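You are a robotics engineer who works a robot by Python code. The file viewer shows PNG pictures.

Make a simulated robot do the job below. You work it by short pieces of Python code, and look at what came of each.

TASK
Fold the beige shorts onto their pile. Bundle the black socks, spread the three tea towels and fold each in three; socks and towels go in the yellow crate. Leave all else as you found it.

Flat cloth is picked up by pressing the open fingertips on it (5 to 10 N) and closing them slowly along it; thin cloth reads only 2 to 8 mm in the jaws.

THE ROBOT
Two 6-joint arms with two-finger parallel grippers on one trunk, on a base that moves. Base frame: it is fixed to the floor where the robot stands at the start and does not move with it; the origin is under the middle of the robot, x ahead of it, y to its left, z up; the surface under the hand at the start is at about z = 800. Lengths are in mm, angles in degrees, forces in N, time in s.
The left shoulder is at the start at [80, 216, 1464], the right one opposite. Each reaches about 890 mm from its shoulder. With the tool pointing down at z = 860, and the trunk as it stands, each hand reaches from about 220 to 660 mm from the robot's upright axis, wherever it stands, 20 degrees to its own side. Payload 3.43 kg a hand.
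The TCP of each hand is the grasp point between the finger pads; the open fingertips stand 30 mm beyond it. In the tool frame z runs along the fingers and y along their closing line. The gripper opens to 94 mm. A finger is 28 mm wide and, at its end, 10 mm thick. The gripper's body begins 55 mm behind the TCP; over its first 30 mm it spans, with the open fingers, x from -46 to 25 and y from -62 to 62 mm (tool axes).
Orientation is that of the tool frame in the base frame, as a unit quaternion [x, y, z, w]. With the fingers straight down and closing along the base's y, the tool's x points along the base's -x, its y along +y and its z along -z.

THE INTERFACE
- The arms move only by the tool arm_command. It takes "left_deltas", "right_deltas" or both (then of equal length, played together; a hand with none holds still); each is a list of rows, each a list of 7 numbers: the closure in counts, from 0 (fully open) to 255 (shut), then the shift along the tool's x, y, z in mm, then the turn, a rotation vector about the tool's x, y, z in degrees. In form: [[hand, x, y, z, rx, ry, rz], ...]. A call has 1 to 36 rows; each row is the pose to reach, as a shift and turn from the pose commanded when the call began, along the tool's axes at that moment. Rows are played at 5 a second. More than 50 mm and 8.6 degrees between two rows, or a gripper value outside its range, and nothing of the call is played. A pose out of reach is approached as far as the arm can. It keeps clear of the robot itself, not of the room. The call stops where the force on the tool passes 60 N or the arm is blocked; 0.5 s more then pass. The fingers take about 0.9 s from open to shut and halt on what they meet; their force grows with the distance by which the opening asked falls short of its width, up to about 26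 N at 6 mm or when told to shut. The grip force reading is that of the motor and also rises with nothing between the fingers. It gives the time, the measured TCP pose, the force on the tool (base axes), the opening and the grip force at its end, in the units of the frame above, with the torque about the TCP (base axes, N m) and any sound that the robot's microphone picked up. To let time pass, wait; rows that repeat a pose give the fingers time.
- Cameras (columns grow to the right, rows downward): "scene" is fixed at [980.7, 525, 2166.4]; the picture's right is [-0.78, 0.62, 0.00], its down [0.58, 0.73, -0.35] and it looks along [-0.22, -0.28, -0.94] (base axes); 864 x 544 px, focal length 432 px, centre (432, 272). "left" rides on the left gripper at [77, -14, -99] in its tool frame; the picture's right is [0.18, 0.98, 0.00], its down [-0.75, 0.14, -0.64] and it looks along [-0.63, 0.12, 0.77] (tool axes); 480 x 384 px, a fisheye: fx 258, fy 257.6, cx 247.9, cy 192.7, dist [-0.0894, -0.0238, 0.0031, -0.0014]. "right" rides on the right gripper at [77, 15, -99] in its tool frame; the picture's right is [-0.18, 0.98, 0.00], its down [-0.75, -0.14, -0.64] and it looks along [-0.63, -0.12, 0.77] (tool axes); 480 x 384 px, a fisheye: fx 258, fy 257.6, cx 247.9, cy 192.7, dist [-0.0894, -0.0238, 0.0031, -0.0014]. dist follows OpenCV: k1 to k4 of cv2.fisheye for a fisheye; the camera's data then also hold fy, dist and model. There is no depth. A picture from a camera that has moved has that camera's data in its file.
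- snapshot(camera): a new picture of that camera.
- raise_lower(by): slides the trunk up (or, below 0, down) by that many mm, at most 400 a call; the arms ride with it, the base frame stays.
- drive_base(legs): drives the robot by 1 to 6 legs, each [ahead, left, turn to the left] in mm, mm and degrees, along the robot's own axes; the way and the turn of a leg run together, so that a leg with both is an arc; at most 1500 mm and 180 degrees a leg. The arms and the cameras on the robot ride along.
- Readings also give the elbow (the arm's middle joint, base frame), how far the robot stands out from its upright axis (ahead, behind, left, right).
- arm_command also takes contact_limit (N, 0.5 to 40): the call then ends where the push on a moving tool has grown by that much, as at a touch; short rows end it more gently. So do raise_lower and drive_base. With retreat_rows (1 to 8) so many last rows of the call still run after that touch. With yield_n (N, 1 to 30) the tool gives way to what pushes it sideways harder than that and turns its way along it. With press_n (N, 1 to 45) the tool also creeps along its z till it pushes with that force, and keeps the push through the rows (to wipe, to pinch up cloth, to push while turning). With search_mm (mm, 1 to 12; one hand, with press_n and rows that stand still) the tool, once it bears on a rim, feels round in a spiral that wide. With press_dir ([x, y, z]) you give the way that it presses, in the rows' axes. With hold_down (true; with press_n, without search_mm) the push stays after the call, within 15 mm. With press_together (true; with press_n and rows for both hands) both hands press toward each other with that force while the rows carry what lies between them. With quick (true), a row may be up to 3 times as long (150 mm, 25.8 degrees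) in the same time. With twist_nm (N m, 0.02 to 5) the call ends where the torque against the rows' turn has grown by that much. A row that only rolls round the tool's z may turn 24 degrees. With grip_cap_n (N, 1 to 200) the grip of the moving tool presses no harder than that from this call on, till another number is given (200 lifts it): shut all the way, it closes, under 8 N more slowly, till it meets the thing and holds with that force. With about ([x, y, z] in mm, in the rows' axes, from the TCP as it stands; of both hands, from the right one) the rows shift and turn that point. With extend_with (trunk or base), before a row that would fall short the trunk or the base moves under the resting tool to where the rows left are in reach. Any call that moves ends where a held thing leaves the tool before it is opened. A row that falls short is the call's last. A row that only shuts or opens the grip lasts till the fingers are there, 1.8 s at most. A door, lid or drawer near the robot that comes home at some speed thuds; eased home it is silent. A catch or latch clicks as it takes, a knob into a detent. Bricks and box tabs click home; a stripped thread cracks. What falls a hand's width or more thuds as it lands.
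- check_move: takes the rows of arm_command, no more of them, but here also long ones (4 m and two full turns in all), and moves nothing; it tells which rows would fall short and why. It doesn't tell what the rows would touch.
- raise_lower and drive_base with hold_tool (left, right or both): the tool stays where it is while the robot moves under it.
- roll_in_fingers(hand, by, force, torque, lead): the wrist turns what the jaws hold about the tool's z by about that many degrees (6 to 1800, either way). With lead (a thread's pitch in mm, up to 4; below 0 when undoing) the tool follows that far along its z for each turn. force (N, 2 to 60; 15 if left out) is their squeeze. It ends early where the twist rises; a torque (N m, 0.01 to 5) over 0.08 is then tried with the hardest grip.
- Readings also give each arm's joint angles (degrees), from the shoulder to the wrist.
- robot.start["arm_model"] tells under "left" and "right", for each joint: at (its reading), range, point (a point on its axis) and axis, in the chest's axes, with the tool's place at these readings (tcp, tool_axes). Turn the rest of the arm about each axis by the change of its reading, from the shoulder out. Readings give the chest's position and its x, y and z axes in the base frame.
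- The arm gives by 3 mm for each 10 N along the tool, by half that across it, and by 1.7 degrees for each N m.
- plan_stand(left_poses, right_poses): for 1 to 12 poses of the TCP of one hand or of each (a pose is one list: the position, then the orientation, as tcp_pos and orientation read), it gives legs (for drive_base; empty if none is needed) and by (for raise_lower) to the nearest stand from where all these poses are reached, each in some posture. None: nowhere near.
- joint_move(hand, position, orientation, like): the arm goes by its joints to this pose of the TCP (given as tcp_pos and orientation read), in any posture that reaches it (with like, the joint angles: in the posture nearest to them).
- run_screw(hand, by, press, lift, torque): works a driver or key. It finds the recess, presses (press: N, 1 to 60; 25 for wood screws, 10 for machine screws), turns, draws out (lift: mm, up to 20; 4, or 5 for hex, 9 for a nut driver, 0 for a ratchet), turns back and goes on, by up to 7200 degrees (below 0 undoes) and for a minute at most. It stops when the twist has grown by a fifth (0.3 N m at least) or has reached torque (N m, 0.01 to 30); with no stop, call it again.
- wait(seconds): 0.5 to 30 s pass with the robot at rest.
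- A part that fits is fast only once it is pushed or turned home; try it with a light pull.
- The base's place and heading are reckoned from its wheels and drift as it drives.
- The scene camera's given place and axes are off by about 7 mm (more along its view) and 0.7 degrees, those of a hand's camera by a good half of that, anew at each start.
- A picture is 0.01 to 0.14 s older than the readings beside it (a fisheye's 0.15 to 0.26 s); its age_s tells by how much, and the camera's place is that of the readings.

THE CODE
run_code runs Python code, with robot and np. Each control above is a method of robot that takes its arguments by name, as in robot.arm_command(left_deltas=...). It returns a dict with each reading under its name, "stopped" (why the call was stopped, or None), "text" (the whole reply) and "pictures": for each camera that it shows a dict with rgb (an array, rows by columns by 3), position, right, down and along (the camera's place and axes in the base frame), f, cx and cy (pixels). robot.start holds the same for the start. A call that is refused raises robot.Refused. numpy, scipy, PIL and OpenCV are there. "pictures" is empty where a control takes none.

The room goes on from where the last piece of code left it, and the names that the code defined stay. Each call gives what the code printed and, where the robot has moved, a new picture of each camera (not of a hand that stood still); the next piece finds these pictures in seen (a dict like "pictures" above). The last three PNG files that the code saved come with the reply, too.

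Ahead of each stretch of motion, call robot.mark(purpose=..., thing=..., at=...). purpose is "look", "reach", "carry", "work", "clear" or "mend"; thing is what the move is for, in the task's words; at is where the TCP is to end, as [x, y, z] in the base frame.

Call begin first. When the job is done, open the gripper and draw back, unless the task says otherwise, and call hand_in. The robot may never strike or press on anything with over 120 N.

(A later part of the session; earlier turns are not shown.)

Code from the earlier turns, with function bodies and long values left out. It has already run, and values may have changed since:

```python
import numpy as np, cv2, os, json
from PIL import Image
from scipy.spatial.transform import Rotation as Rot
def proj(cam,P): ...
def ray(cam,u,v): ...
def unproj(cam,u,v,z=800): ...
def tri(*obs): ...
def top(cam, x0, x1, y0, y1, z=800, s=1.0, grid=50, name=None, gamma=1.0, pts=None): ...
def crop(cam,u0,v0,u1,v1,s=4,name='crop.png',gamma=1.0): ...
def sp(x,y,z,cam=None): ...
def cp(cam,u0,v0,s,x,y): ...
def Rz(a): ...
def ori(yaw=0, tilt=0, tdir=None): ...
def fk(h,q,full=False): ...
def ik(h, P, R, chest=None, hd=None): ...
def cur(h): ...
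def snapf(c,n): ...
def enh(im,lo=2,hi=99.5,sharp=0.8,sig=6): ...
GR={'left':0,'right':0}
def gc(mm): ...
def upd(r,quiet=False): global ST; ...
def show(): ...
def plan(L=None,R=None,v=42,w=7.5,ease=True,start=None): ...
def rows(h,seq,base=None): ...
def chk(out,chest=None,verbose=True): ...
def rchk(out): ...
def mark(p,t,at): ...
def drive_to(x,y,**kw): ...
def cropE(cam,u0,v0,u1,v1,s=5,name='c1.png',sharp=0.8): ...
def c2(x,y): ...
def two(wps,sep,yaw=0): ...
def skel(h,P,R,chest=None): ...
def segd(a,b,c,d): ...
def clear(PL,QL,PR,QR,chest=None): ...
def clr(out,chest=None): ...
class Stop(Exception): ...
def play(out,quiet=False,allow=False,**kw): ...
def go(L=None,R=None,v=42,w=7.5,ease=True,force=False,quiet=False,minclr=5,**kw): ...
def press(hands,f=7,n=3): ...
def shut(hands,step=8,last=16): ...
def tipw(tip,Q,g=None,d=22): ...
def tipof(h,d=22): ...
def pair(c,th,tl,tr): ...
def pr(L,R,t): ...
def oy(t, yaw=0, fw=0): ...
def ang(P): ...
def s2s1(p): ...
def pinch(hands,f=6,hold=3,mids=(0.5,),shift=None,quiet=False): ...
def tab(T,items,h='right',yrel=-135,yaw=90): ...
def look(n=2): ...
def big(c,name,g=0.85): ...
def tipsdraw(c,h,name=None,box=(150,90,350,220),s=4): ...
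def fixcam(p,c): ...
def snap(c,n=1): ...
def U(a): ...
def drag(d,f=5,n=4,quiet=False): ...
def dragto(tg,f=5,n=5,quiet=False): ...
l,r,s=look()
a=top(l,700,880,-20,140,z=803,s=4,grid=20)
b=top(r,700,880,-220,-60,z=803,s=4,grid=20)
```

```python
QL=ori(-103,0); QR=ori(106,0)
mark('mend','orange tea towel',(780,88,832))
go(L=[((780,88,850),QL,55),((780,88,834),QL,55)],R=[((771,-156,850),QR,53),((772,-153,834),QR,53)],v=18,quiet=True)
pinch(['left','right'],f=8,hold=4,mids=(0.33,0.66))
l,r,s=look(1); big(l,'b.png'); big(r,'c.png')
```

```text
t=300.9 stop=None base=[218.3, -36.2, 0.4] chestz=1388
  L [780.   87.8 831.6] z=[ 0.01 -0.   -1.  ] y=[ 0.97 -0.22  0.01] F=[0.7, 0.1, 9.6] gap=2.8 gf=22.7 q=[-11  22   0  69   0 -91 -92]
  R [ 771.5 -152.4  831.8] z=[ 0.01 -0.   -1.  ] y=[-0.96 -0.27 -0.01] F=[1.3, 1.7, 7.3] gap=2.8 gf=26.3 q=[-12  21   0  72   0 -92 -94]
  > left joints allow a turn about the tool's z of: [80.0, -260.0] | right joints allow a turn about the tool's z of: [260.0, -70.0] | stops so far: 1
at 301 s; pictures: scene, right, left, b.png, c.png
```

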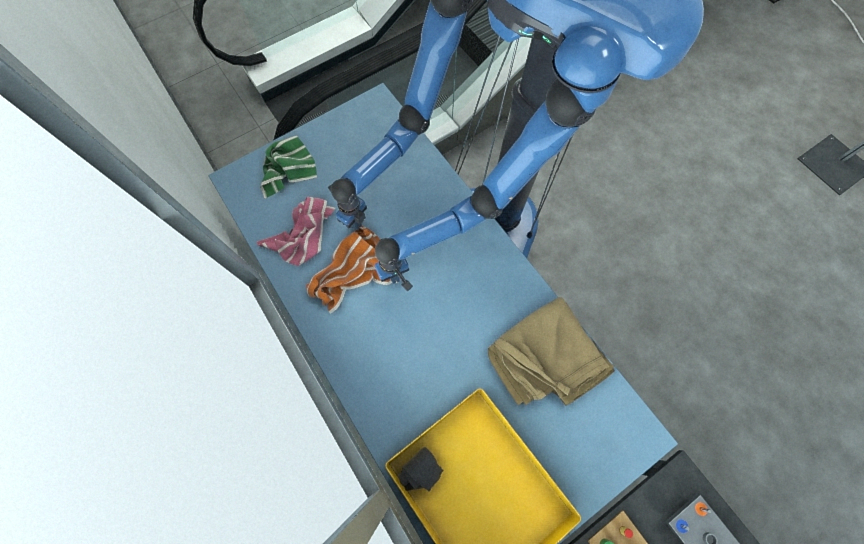

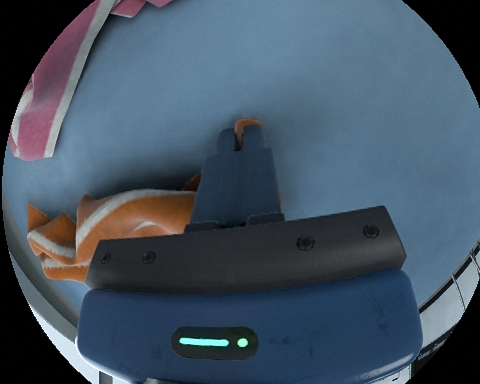

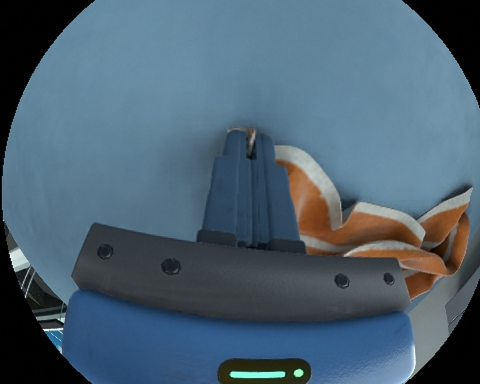

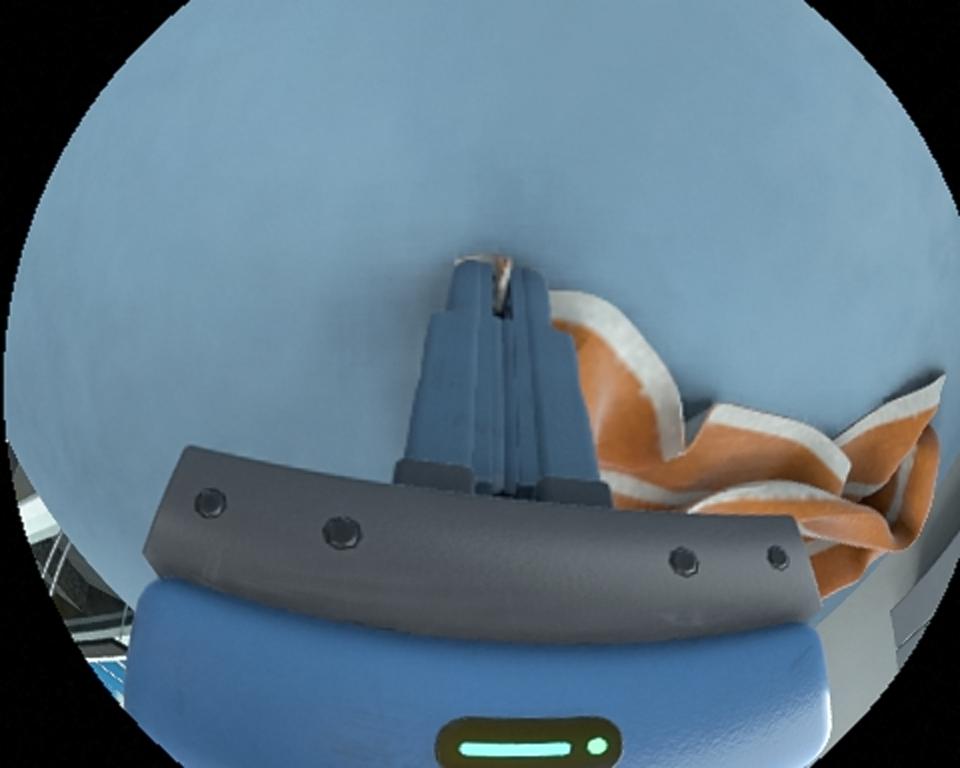

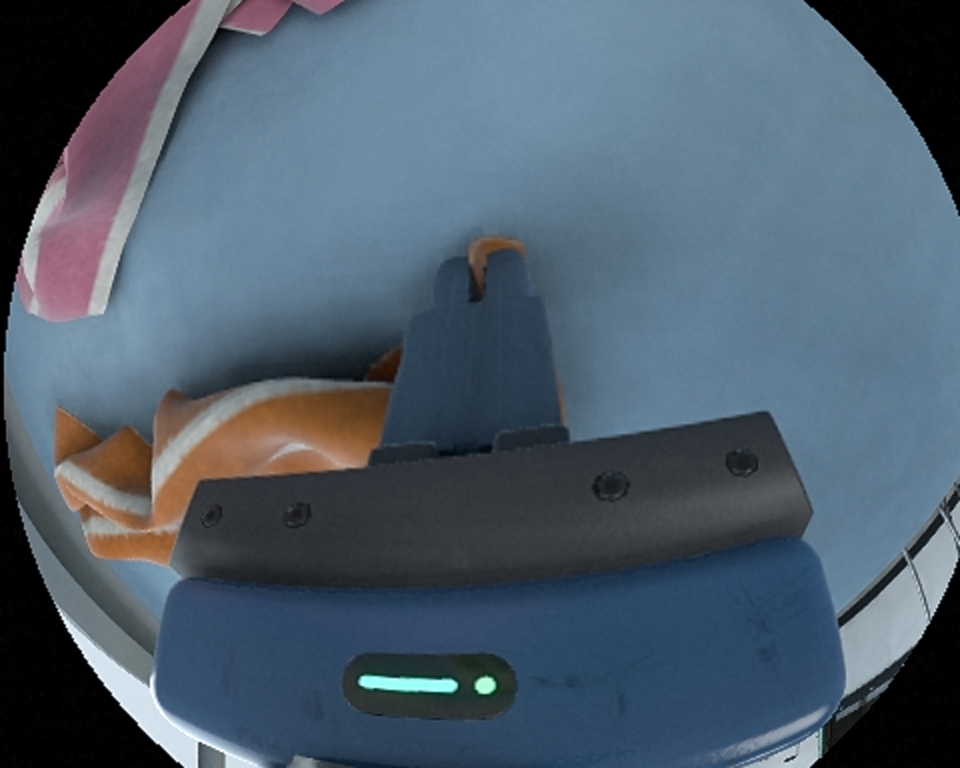

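```python
def pair(wps,sep,yaw=0,g=None,d=28):
    # wps: (x,y,z of the fingertips' midpoint, lean toward +x[,sep[,gap]]); jaws close along the drag direction
    L=[];R=[]
    for w in wps:
        x,y,z,t=w[:4]; sp_=w[4] if len(w)>4 and w[4] else sep; gg=w[5] if len(w)>5 else g
        dd=Rz(yaw)@np.array([0,sp_/2,0]); c=np.array([x,y,z],float)
        L.append(tipw(c+dd,ori(yaw-90,t,yaw),gg,d)); R.append(tipw(c-dd,ori(yaw+90,t,yaw),gg,d))
    return dict(L=L,R=R)
W=pair([(800,-22,880,12,250),(860,5,1040,35),(895,28,1225,52)],258)
o=plan(**W,v=40); print(len(o['right']),chk(o),clr(o))
mark('work','orange tea towel',W['L'][-1][0])
go(**W,v=40)
l,r,s=look(1); big(l,'b.png'); big(r,'c.png'); cropE(s,250,170,450,340,5,'a.png')
```

```text
13 True ((136, 'body', 'body'), 0)
t=303.9 stop=None base=[218.3, -36.2, 0.4] chestz=1388
  L [ 874.5  157.6 1238. ] z=[ 0.78 -0.01 -0.62] y=[ 0.62 -0.    0.78] F=[2.7, -1.5, -3.3] gap=2.8 gf=22.7 q=[  -3   33    0  118   -2 -100  -89]
  R [ 875.  -101.2 1238.3] z=[ 0.79  0.   -0.62] y=[-0.62 -0.   -0.79] F=[1.0, 4.3, -0.1] gap=2.8 gf=26.0 q=[-20  36   0 113 -16 -98 -80]
  > left joints allow a turn about the tool's z of: [80.0, -260.0] | right joints allow a turn about the tool's z of: [250.0, -90.0] | stops so far: 1
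at 304 s; pictures: scene, right, left, b.png, c.png, a.png
```

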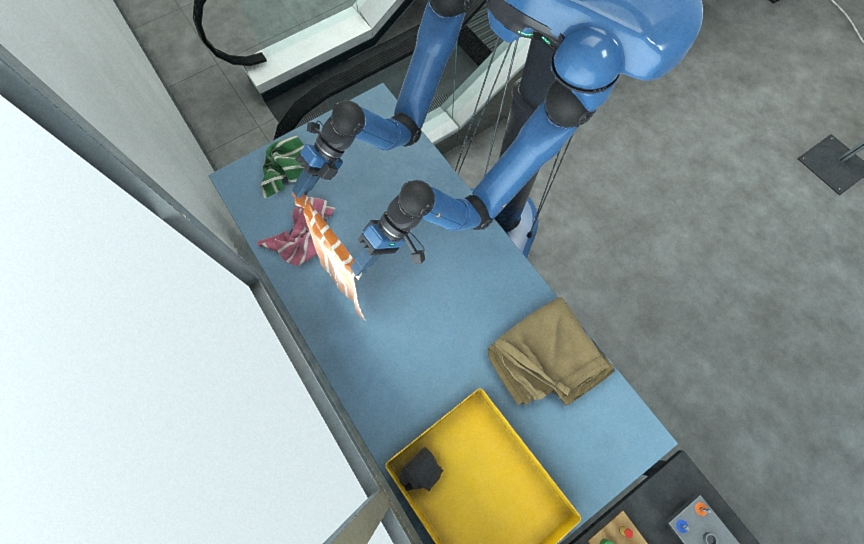

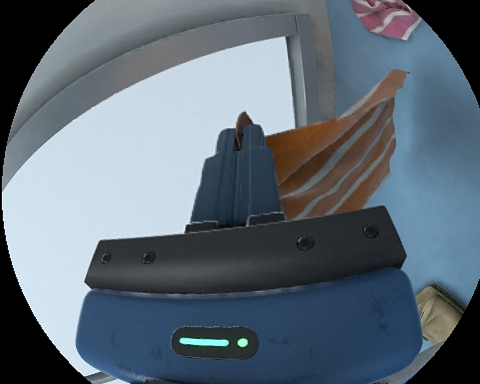

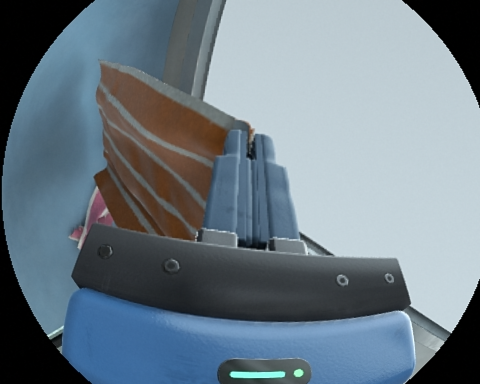

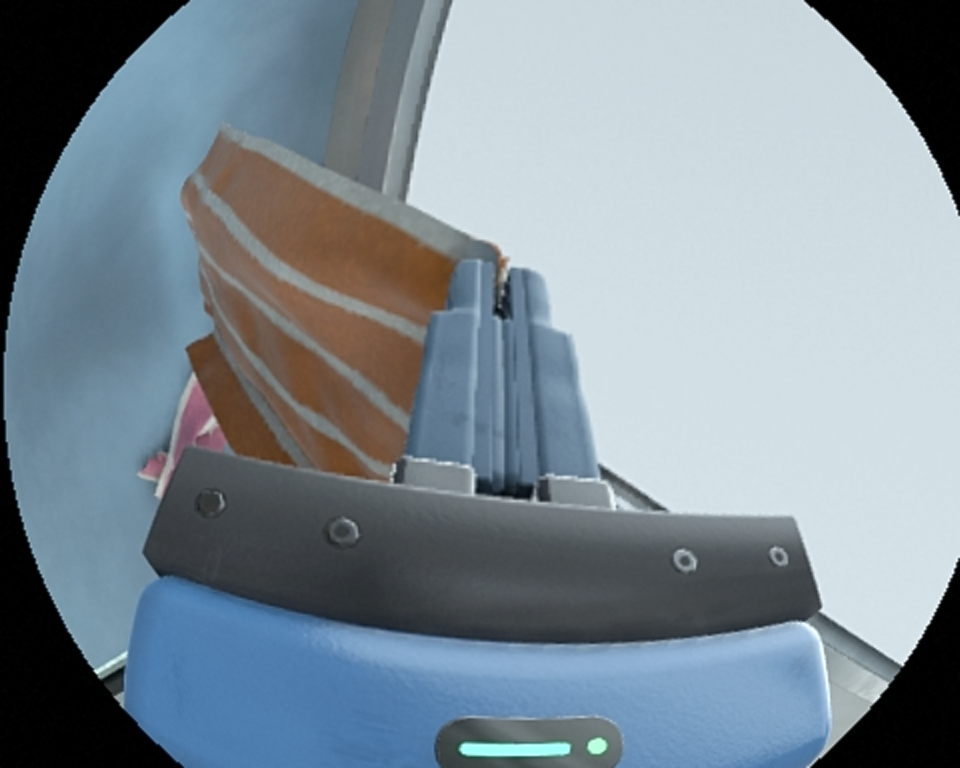

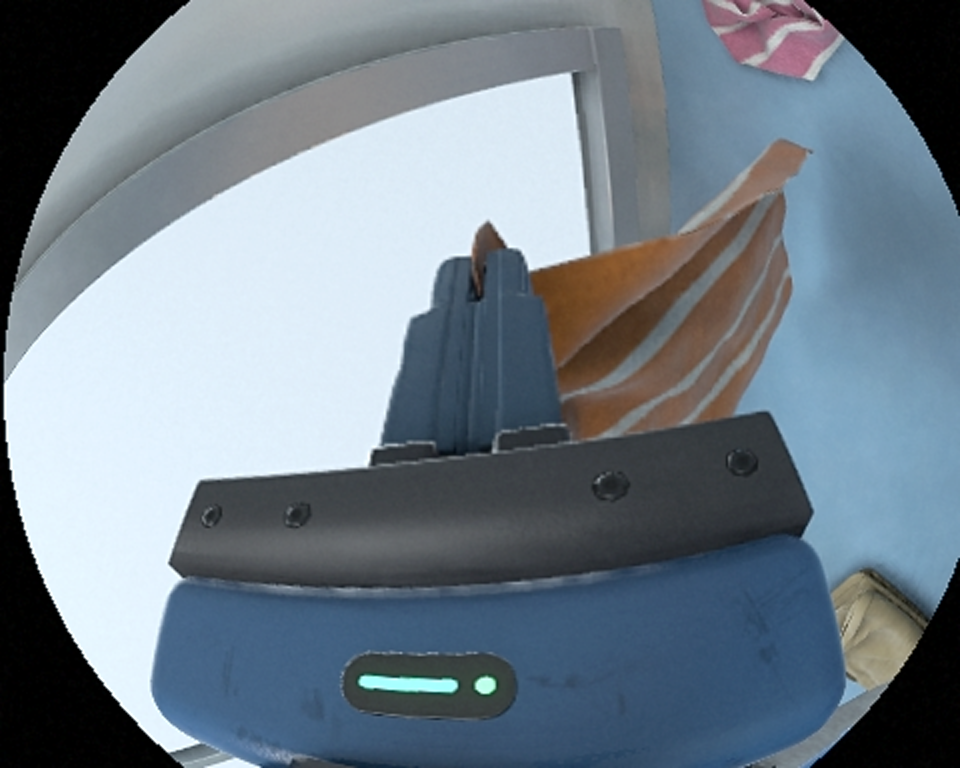

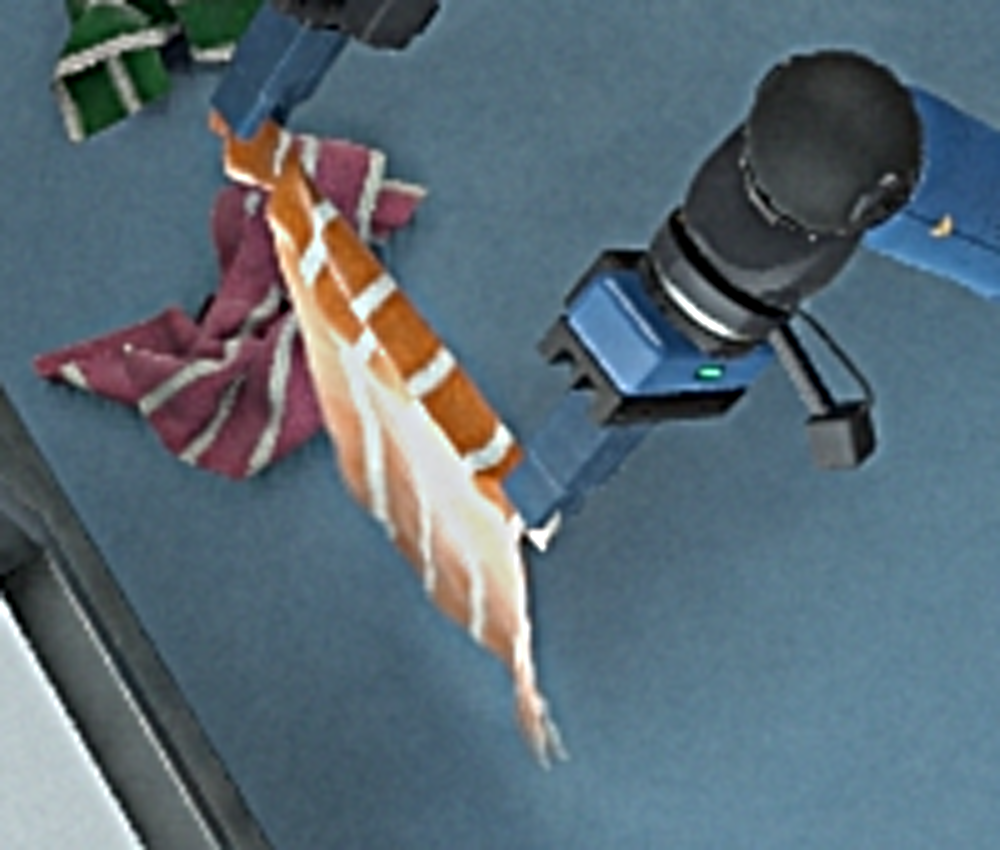

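```python
l,r,s=look(2); big(l,'b.png'); big(r,'c.png')
print(tri((l,93.5,174),(r,405,76)))
def shifted(c,dx,dy):
    c=dict(c); c['position']=(np.array(c['position'])+[dx,dy,0]).tolist(); return c
print(tri((l,111,62),(shifted(s,1,27),361,322)))
```

```text
(array([912.15605471, -77.31511533, 855.11252797]), [np.float64(6.106273868234118), np.float64(6.106273868234098)])
(array([952.13030347, 159.40923588, 875.82970501]), [np.float64(5.3317037766000075), np.float64(5.331703776599995)])
at 308 s; pictures: b.png, c.png
```

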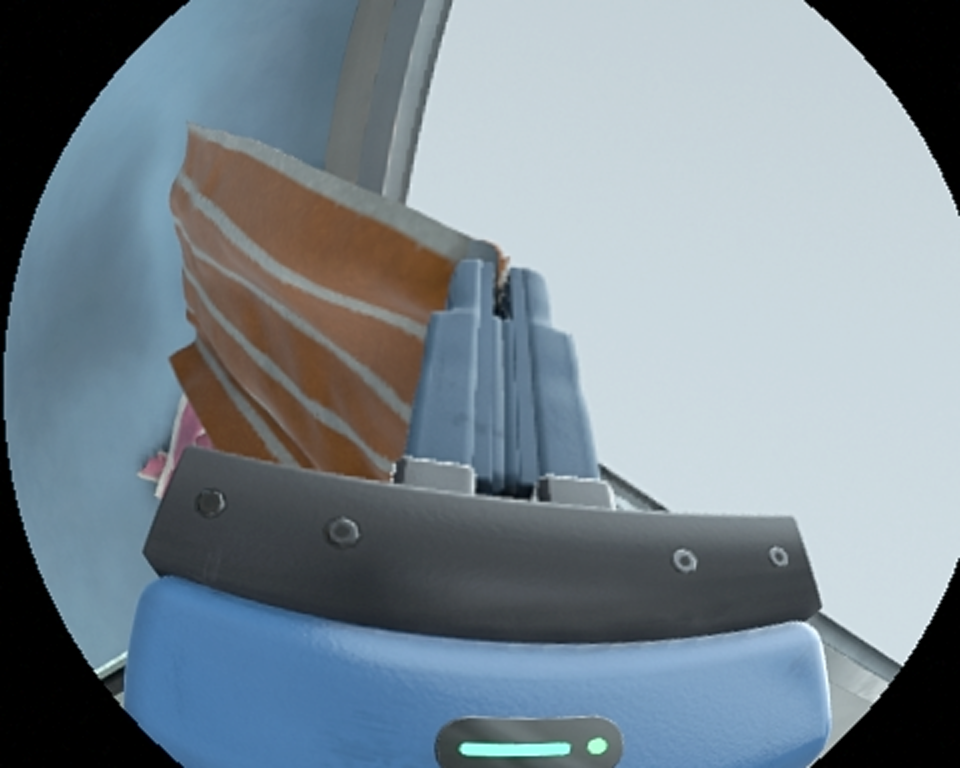

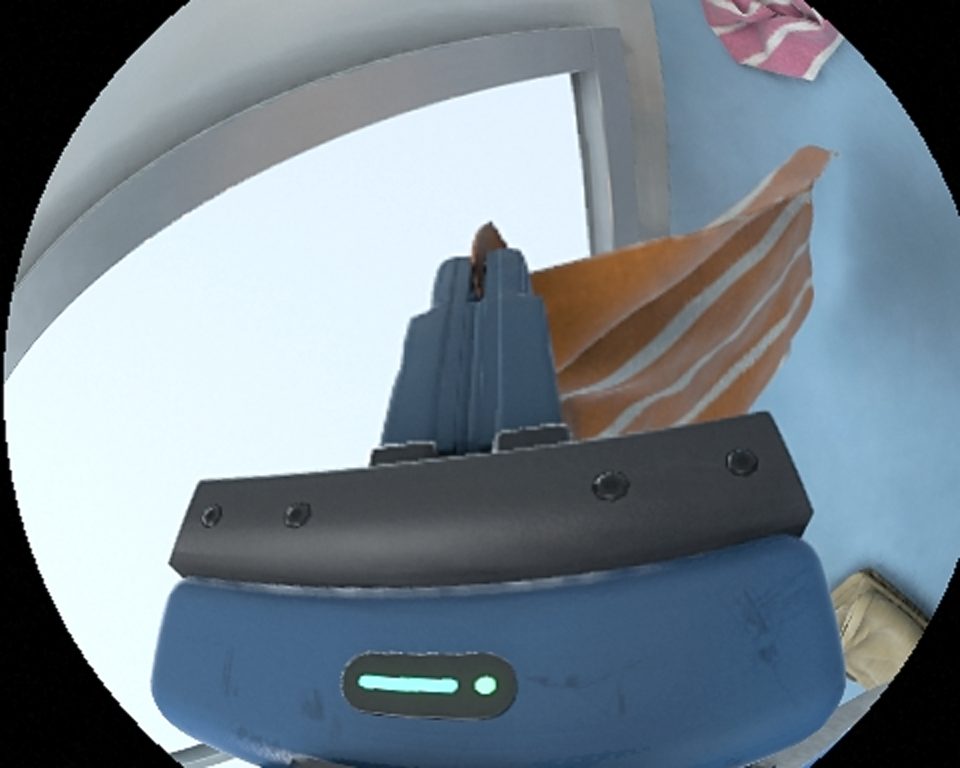

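```python
W=pair([(945,20,1205,52),(925,16,1160,50),(850,12,1103,46),(700,6,960,36),(590,2,850,26),(540,0,815,20)],259)
o=plan(**W,v=36); print(len(o['right']),chk(o),clr(o))
W2=pair([(513,0,803,0)],262); o2=plan(**W2); print(chk({h:v[-1:] for h,v in o2.items()}))
print(robot.check_move(**{h+'_deltas':rows(h,v[-1:]) for h,v in o2.items()})['text'])
mark('work','orange tea towel',W['L'][-1][0])
go(**W,v=36)
l,r,s=look(1); top(shifted(s,1,27),420,1000,-250,250,z=802,s=1.8,name='a.png');big(l,'b.png'); big(r,'c.png')
```

```text
19 True ((159, 'fore', 'fore'), 1)
True
every row is in reach
t=312.4 stop=None base=[218.3, -36.2, 0.4] chestz=1388
  L [532.3 129.4 839.2] z=[ 0.35  0.   -0.94] y=[0.94 0.   0.35] F=[1.4, -0.5, -0.7] gap=2.8 gf=23.0 q=[-18 -30   0 122  -7 -73 -72]
  R [ 529.9 -128.7  842.1] z=[ 0.34  0.   -0.94] y=[-0.94  0.01 -0.34] F=[-0.2, 0.9, 1.2] gap=2.8 gf=25.6 q=[-37 -25   0 120 -12 -79 -51]
  > left joints allow a turn about the tool's z of: [100.0, -240.0] | right joints allow a turn about the tool's z of: [220.0, -120.0] | stops so far: 1
at 312 s; pictures: scene, right, left, a.png, b.png, c.png
```

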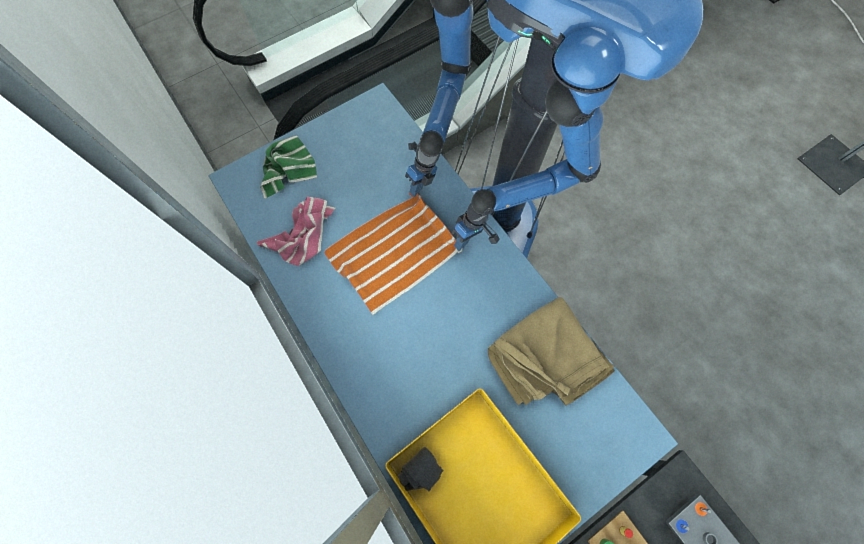

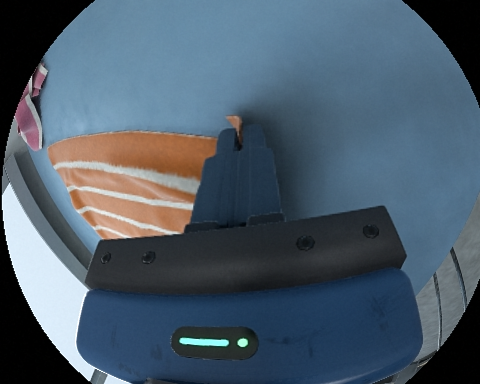

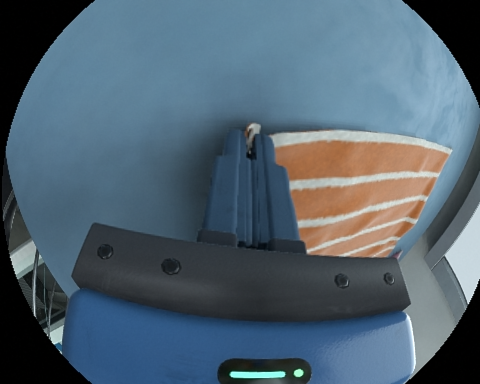

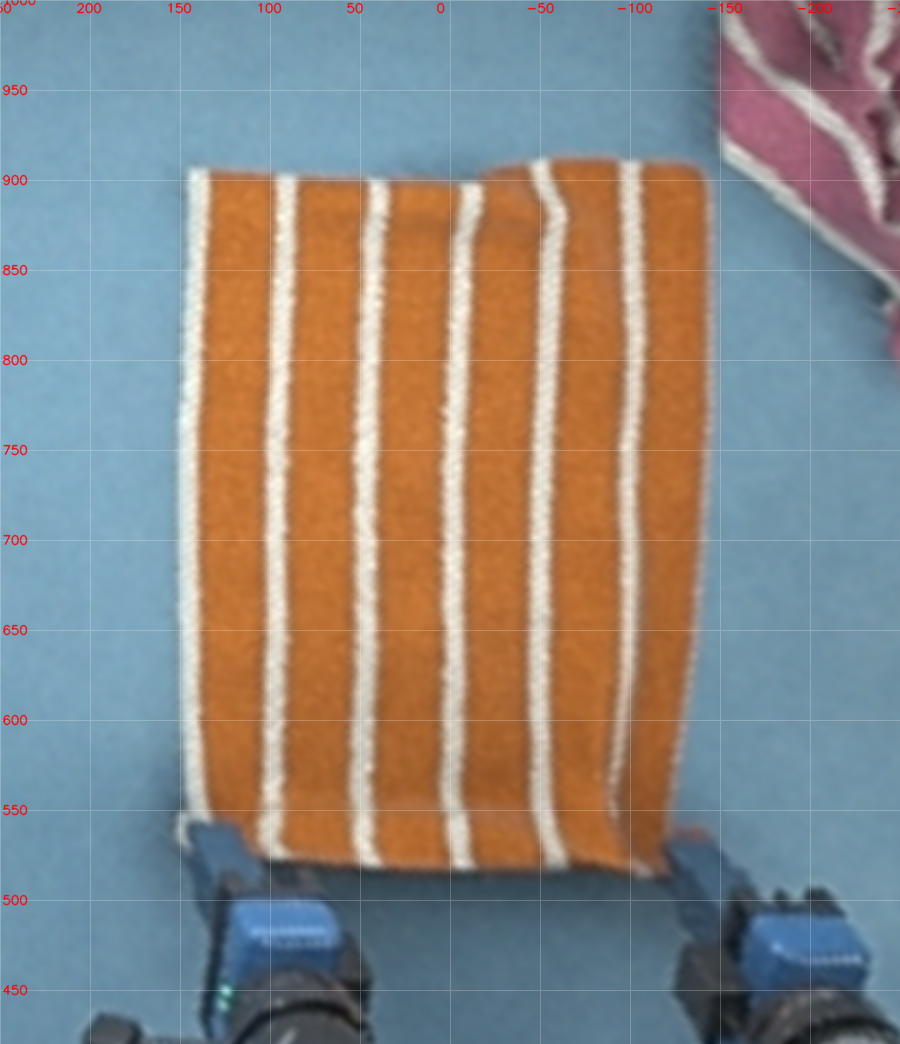

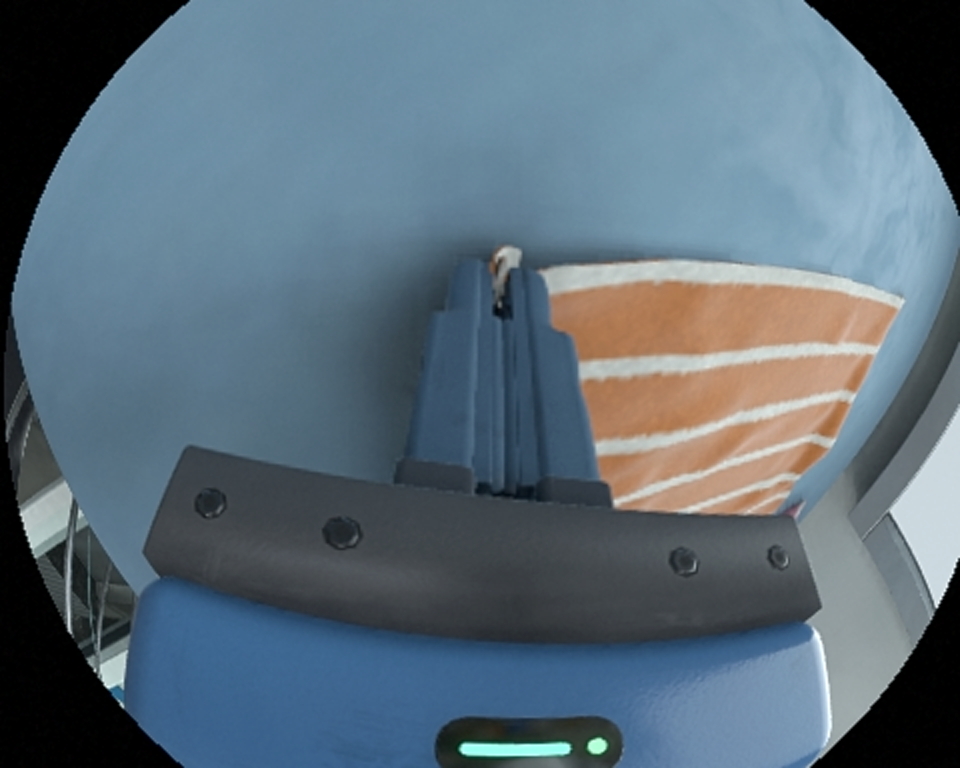

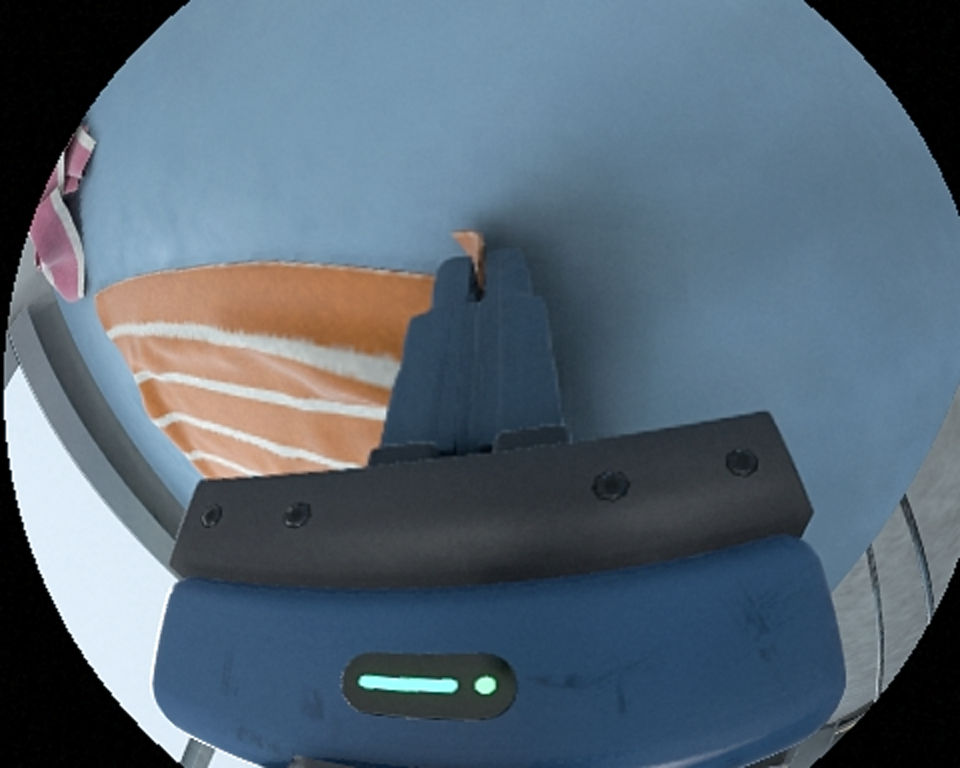

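```python
W=pair([(532,0,814,20,None,25),(512,0,818,18,None,54),(505,0,850,14,None,55),(560,0,900,14,None,55)],259)
mark('clear','orange tea towel',W['L'][-1][0])
go(**W,v=[14,14,24,34],ease=False,quiet=True)
l,r,s=look(1); top(shifted(s,1,27),420,1000,-250,250,z=802,s=1.8,name='a.png');big(l,'b.png'); big(r,'c.png')
```

```text
at 315 s; pictures: scene, right, left, a.png, b.png, c.png
```

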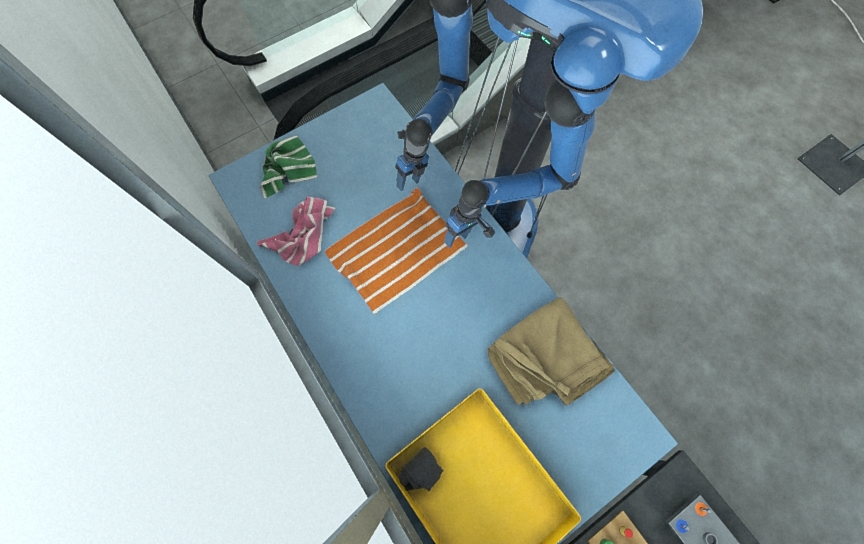

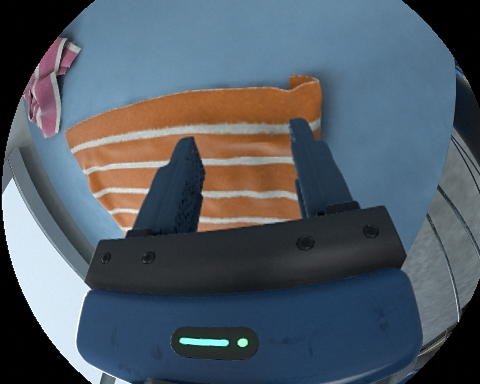

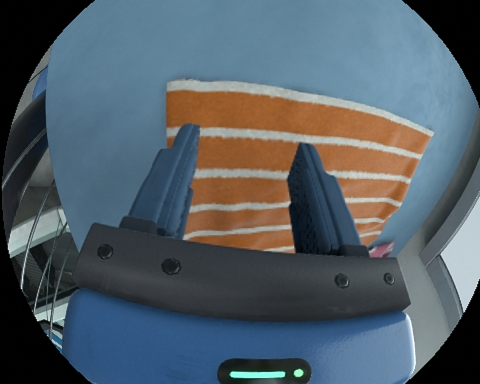

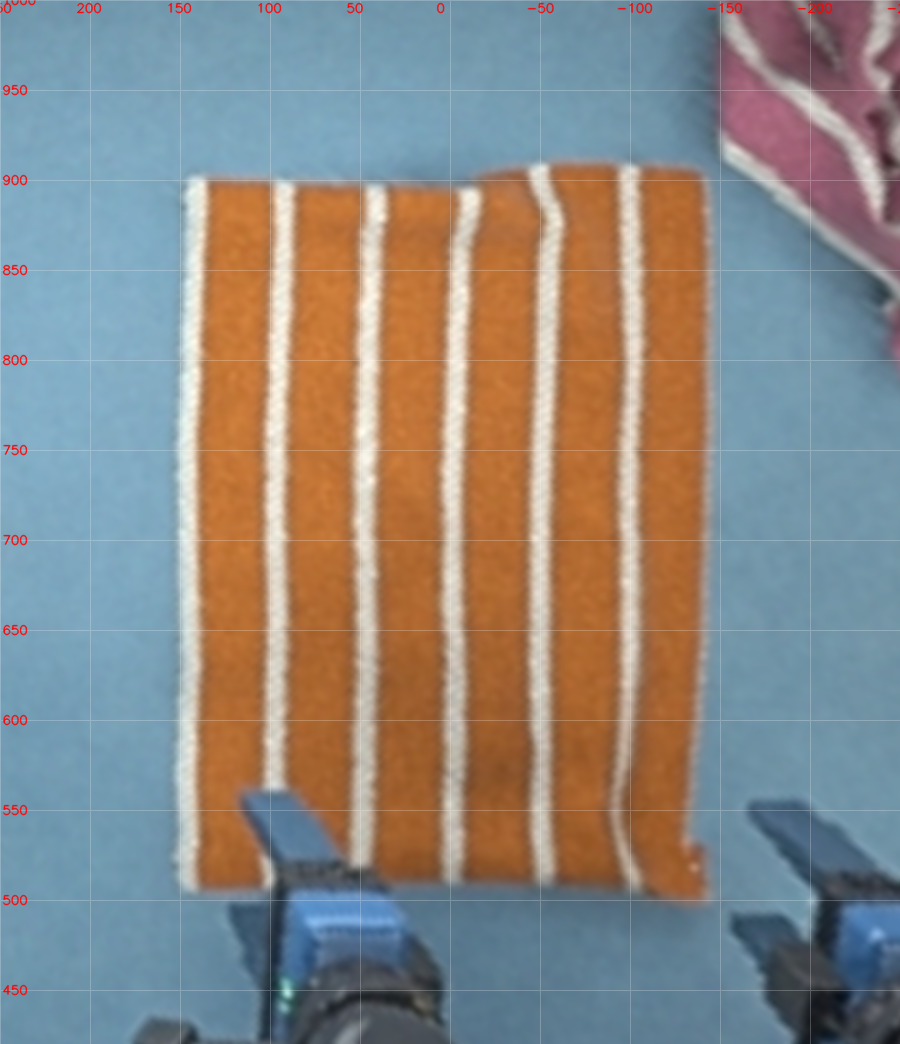

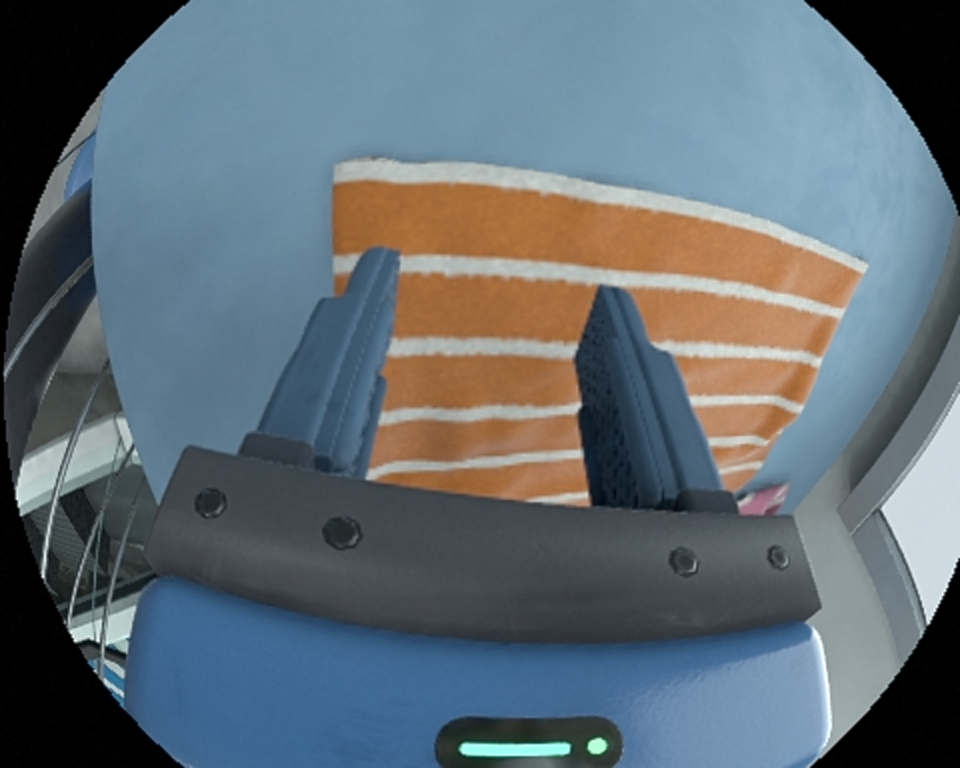

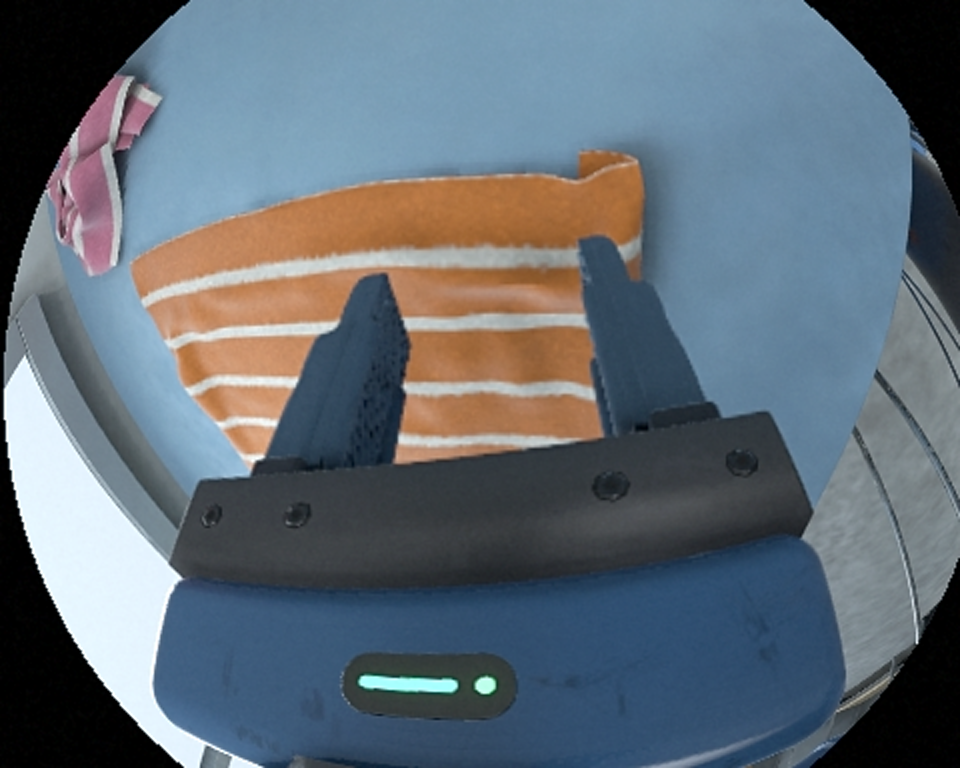

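```python
mark('reach','orange tea towel',(868,129,880))
upd(robot.raise_lower(by=-30),True)
W=pair([(700,0,880,12,None,52),(866,0,850,5,None,50)],256)
o=plan(**W,v=42); print(len(o['right']),chk(o),clr(o))
go(**W,v=42)
l,r,s=look()
a=top(l,780,960,20,180,z=802,s=4,grid=20); b=top(r,780,960,-180,-20,z=802,s=4,grid=20)
Image.fromarray(np.hstack([a,b])).save('a.png')
```

```text
9 True ((156, 'fore', 'fore'), 2)
t=318.2 stop=None base=[215.5, -36.2, 0.4] chestz=1358
  L [863.2 127.8 876.7] z=[ 0.08 -0.   -1.  ] y=[ 1.   -0.    0.08] F=[-1.5, 2.3, 1.2] gap=51.1 gf=0.0 q=[ -6  34   0  64   0 -93 -85]
  R [ 862.5 -128.6  877.1] z=[ 0.09 -0.   -1.  ] y=[-1.    0.   -0.09] F=[-0.3, -0.8, -0.1] gap=51.6 gf=0.0 q=[-12  35   0  61  -1 -92 -77]
  > left joints allow a turn about the tool's z of: [80.0, -250.0] | right joints allow a turn about the tool's z of: [250.0, -90.0] | stops so far: 1
at 318 s; pictures: scene, right, left, a.png
```

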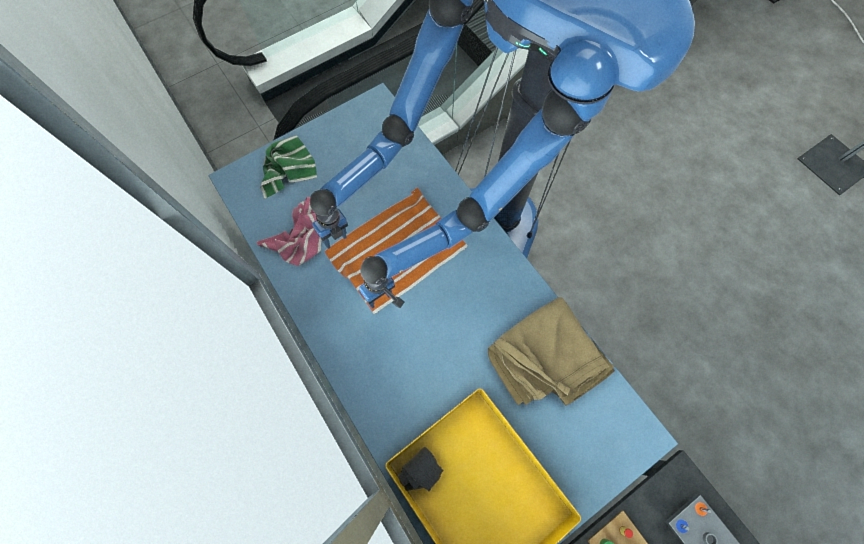

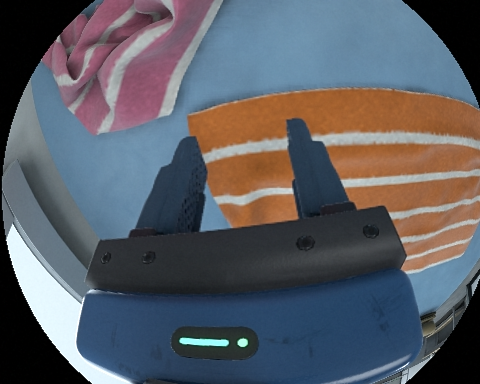

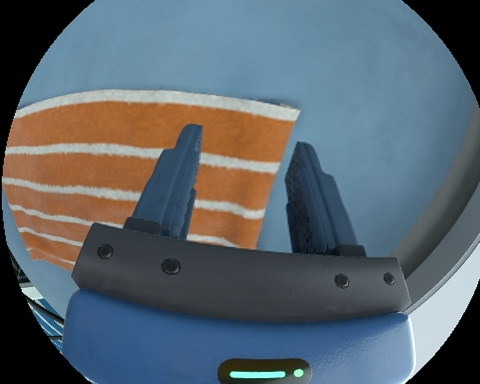

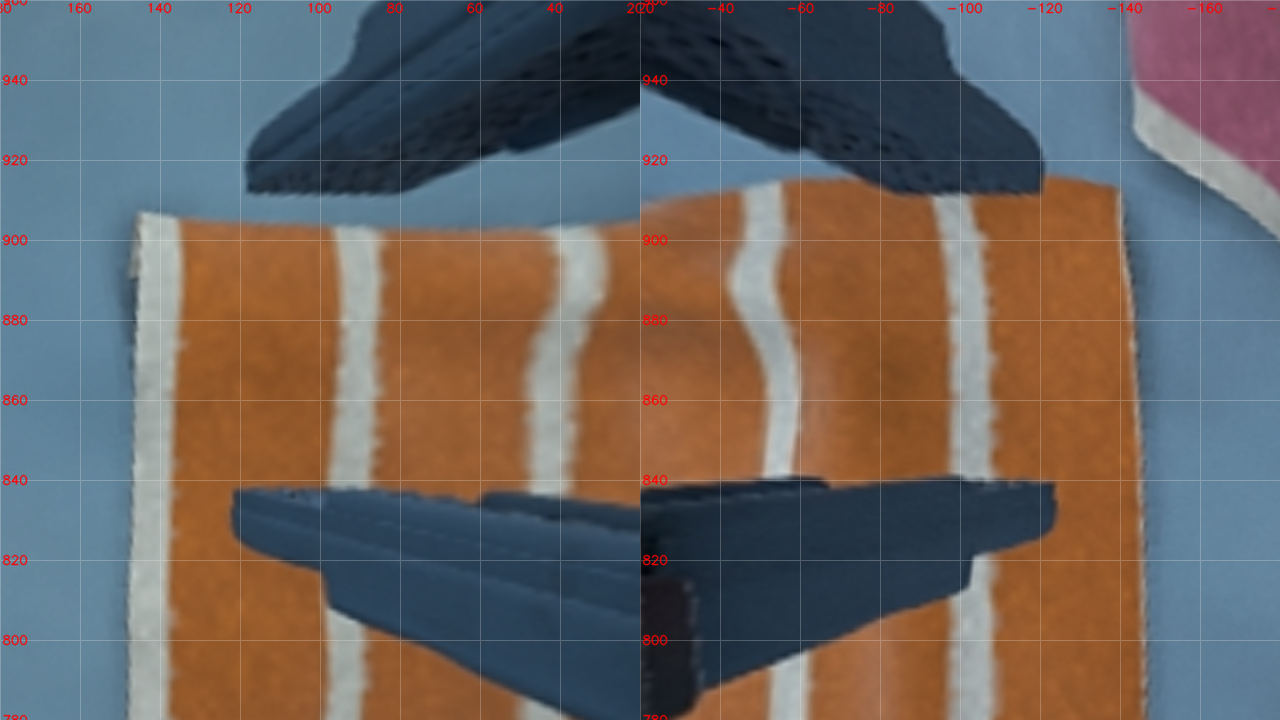

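```python
QL=ori(-90,0); QR=ori(90,0)
mark('reach','orange tea towel',(874,130,832))
go(L=[((872,130,850),QL,52),((873,130,834),QL,52)],R=[((876,-126,850),QR,52),((878,-126,834),QR,52)],v=18,quiet=True)
pinch(['left','right'],f=8,hold=4,mids=(0.33,0.66))
l,r,s=look(1); big(l,'b.png'); big(r,'c.png')
```

```text
t=328.0 stop=None base=[215.6, -36.1, 0.4] chestz=1358
  L [873.8 130.3 832.1] z=[ 0.01  0.01 -1.  ] y=[ 1.   -0.    0.01] F=[-0.6, 2.0, 8.0] gap=6.7 gf=6.4 q=[ -5  41   0  43   0 -83 -85]
  R [ 879.1 -125.3  831.7] z=[ 0.01 -0.   -1.  ] y=[-1.   -0.   -0.01] F=[-0.5, 0.3, 8.3] gap=2.8 gf=11.5 q=[-12  47   0  32   0 -78 -78]
  > left joints allow a turn about the tool's z of: [80.0, -250.0] | right joints allow a turn about the tool's z of: [250.0, -90.0] | stops so far: 1
at 328 s; pictures: scene, right, left, b.png, c.png
```

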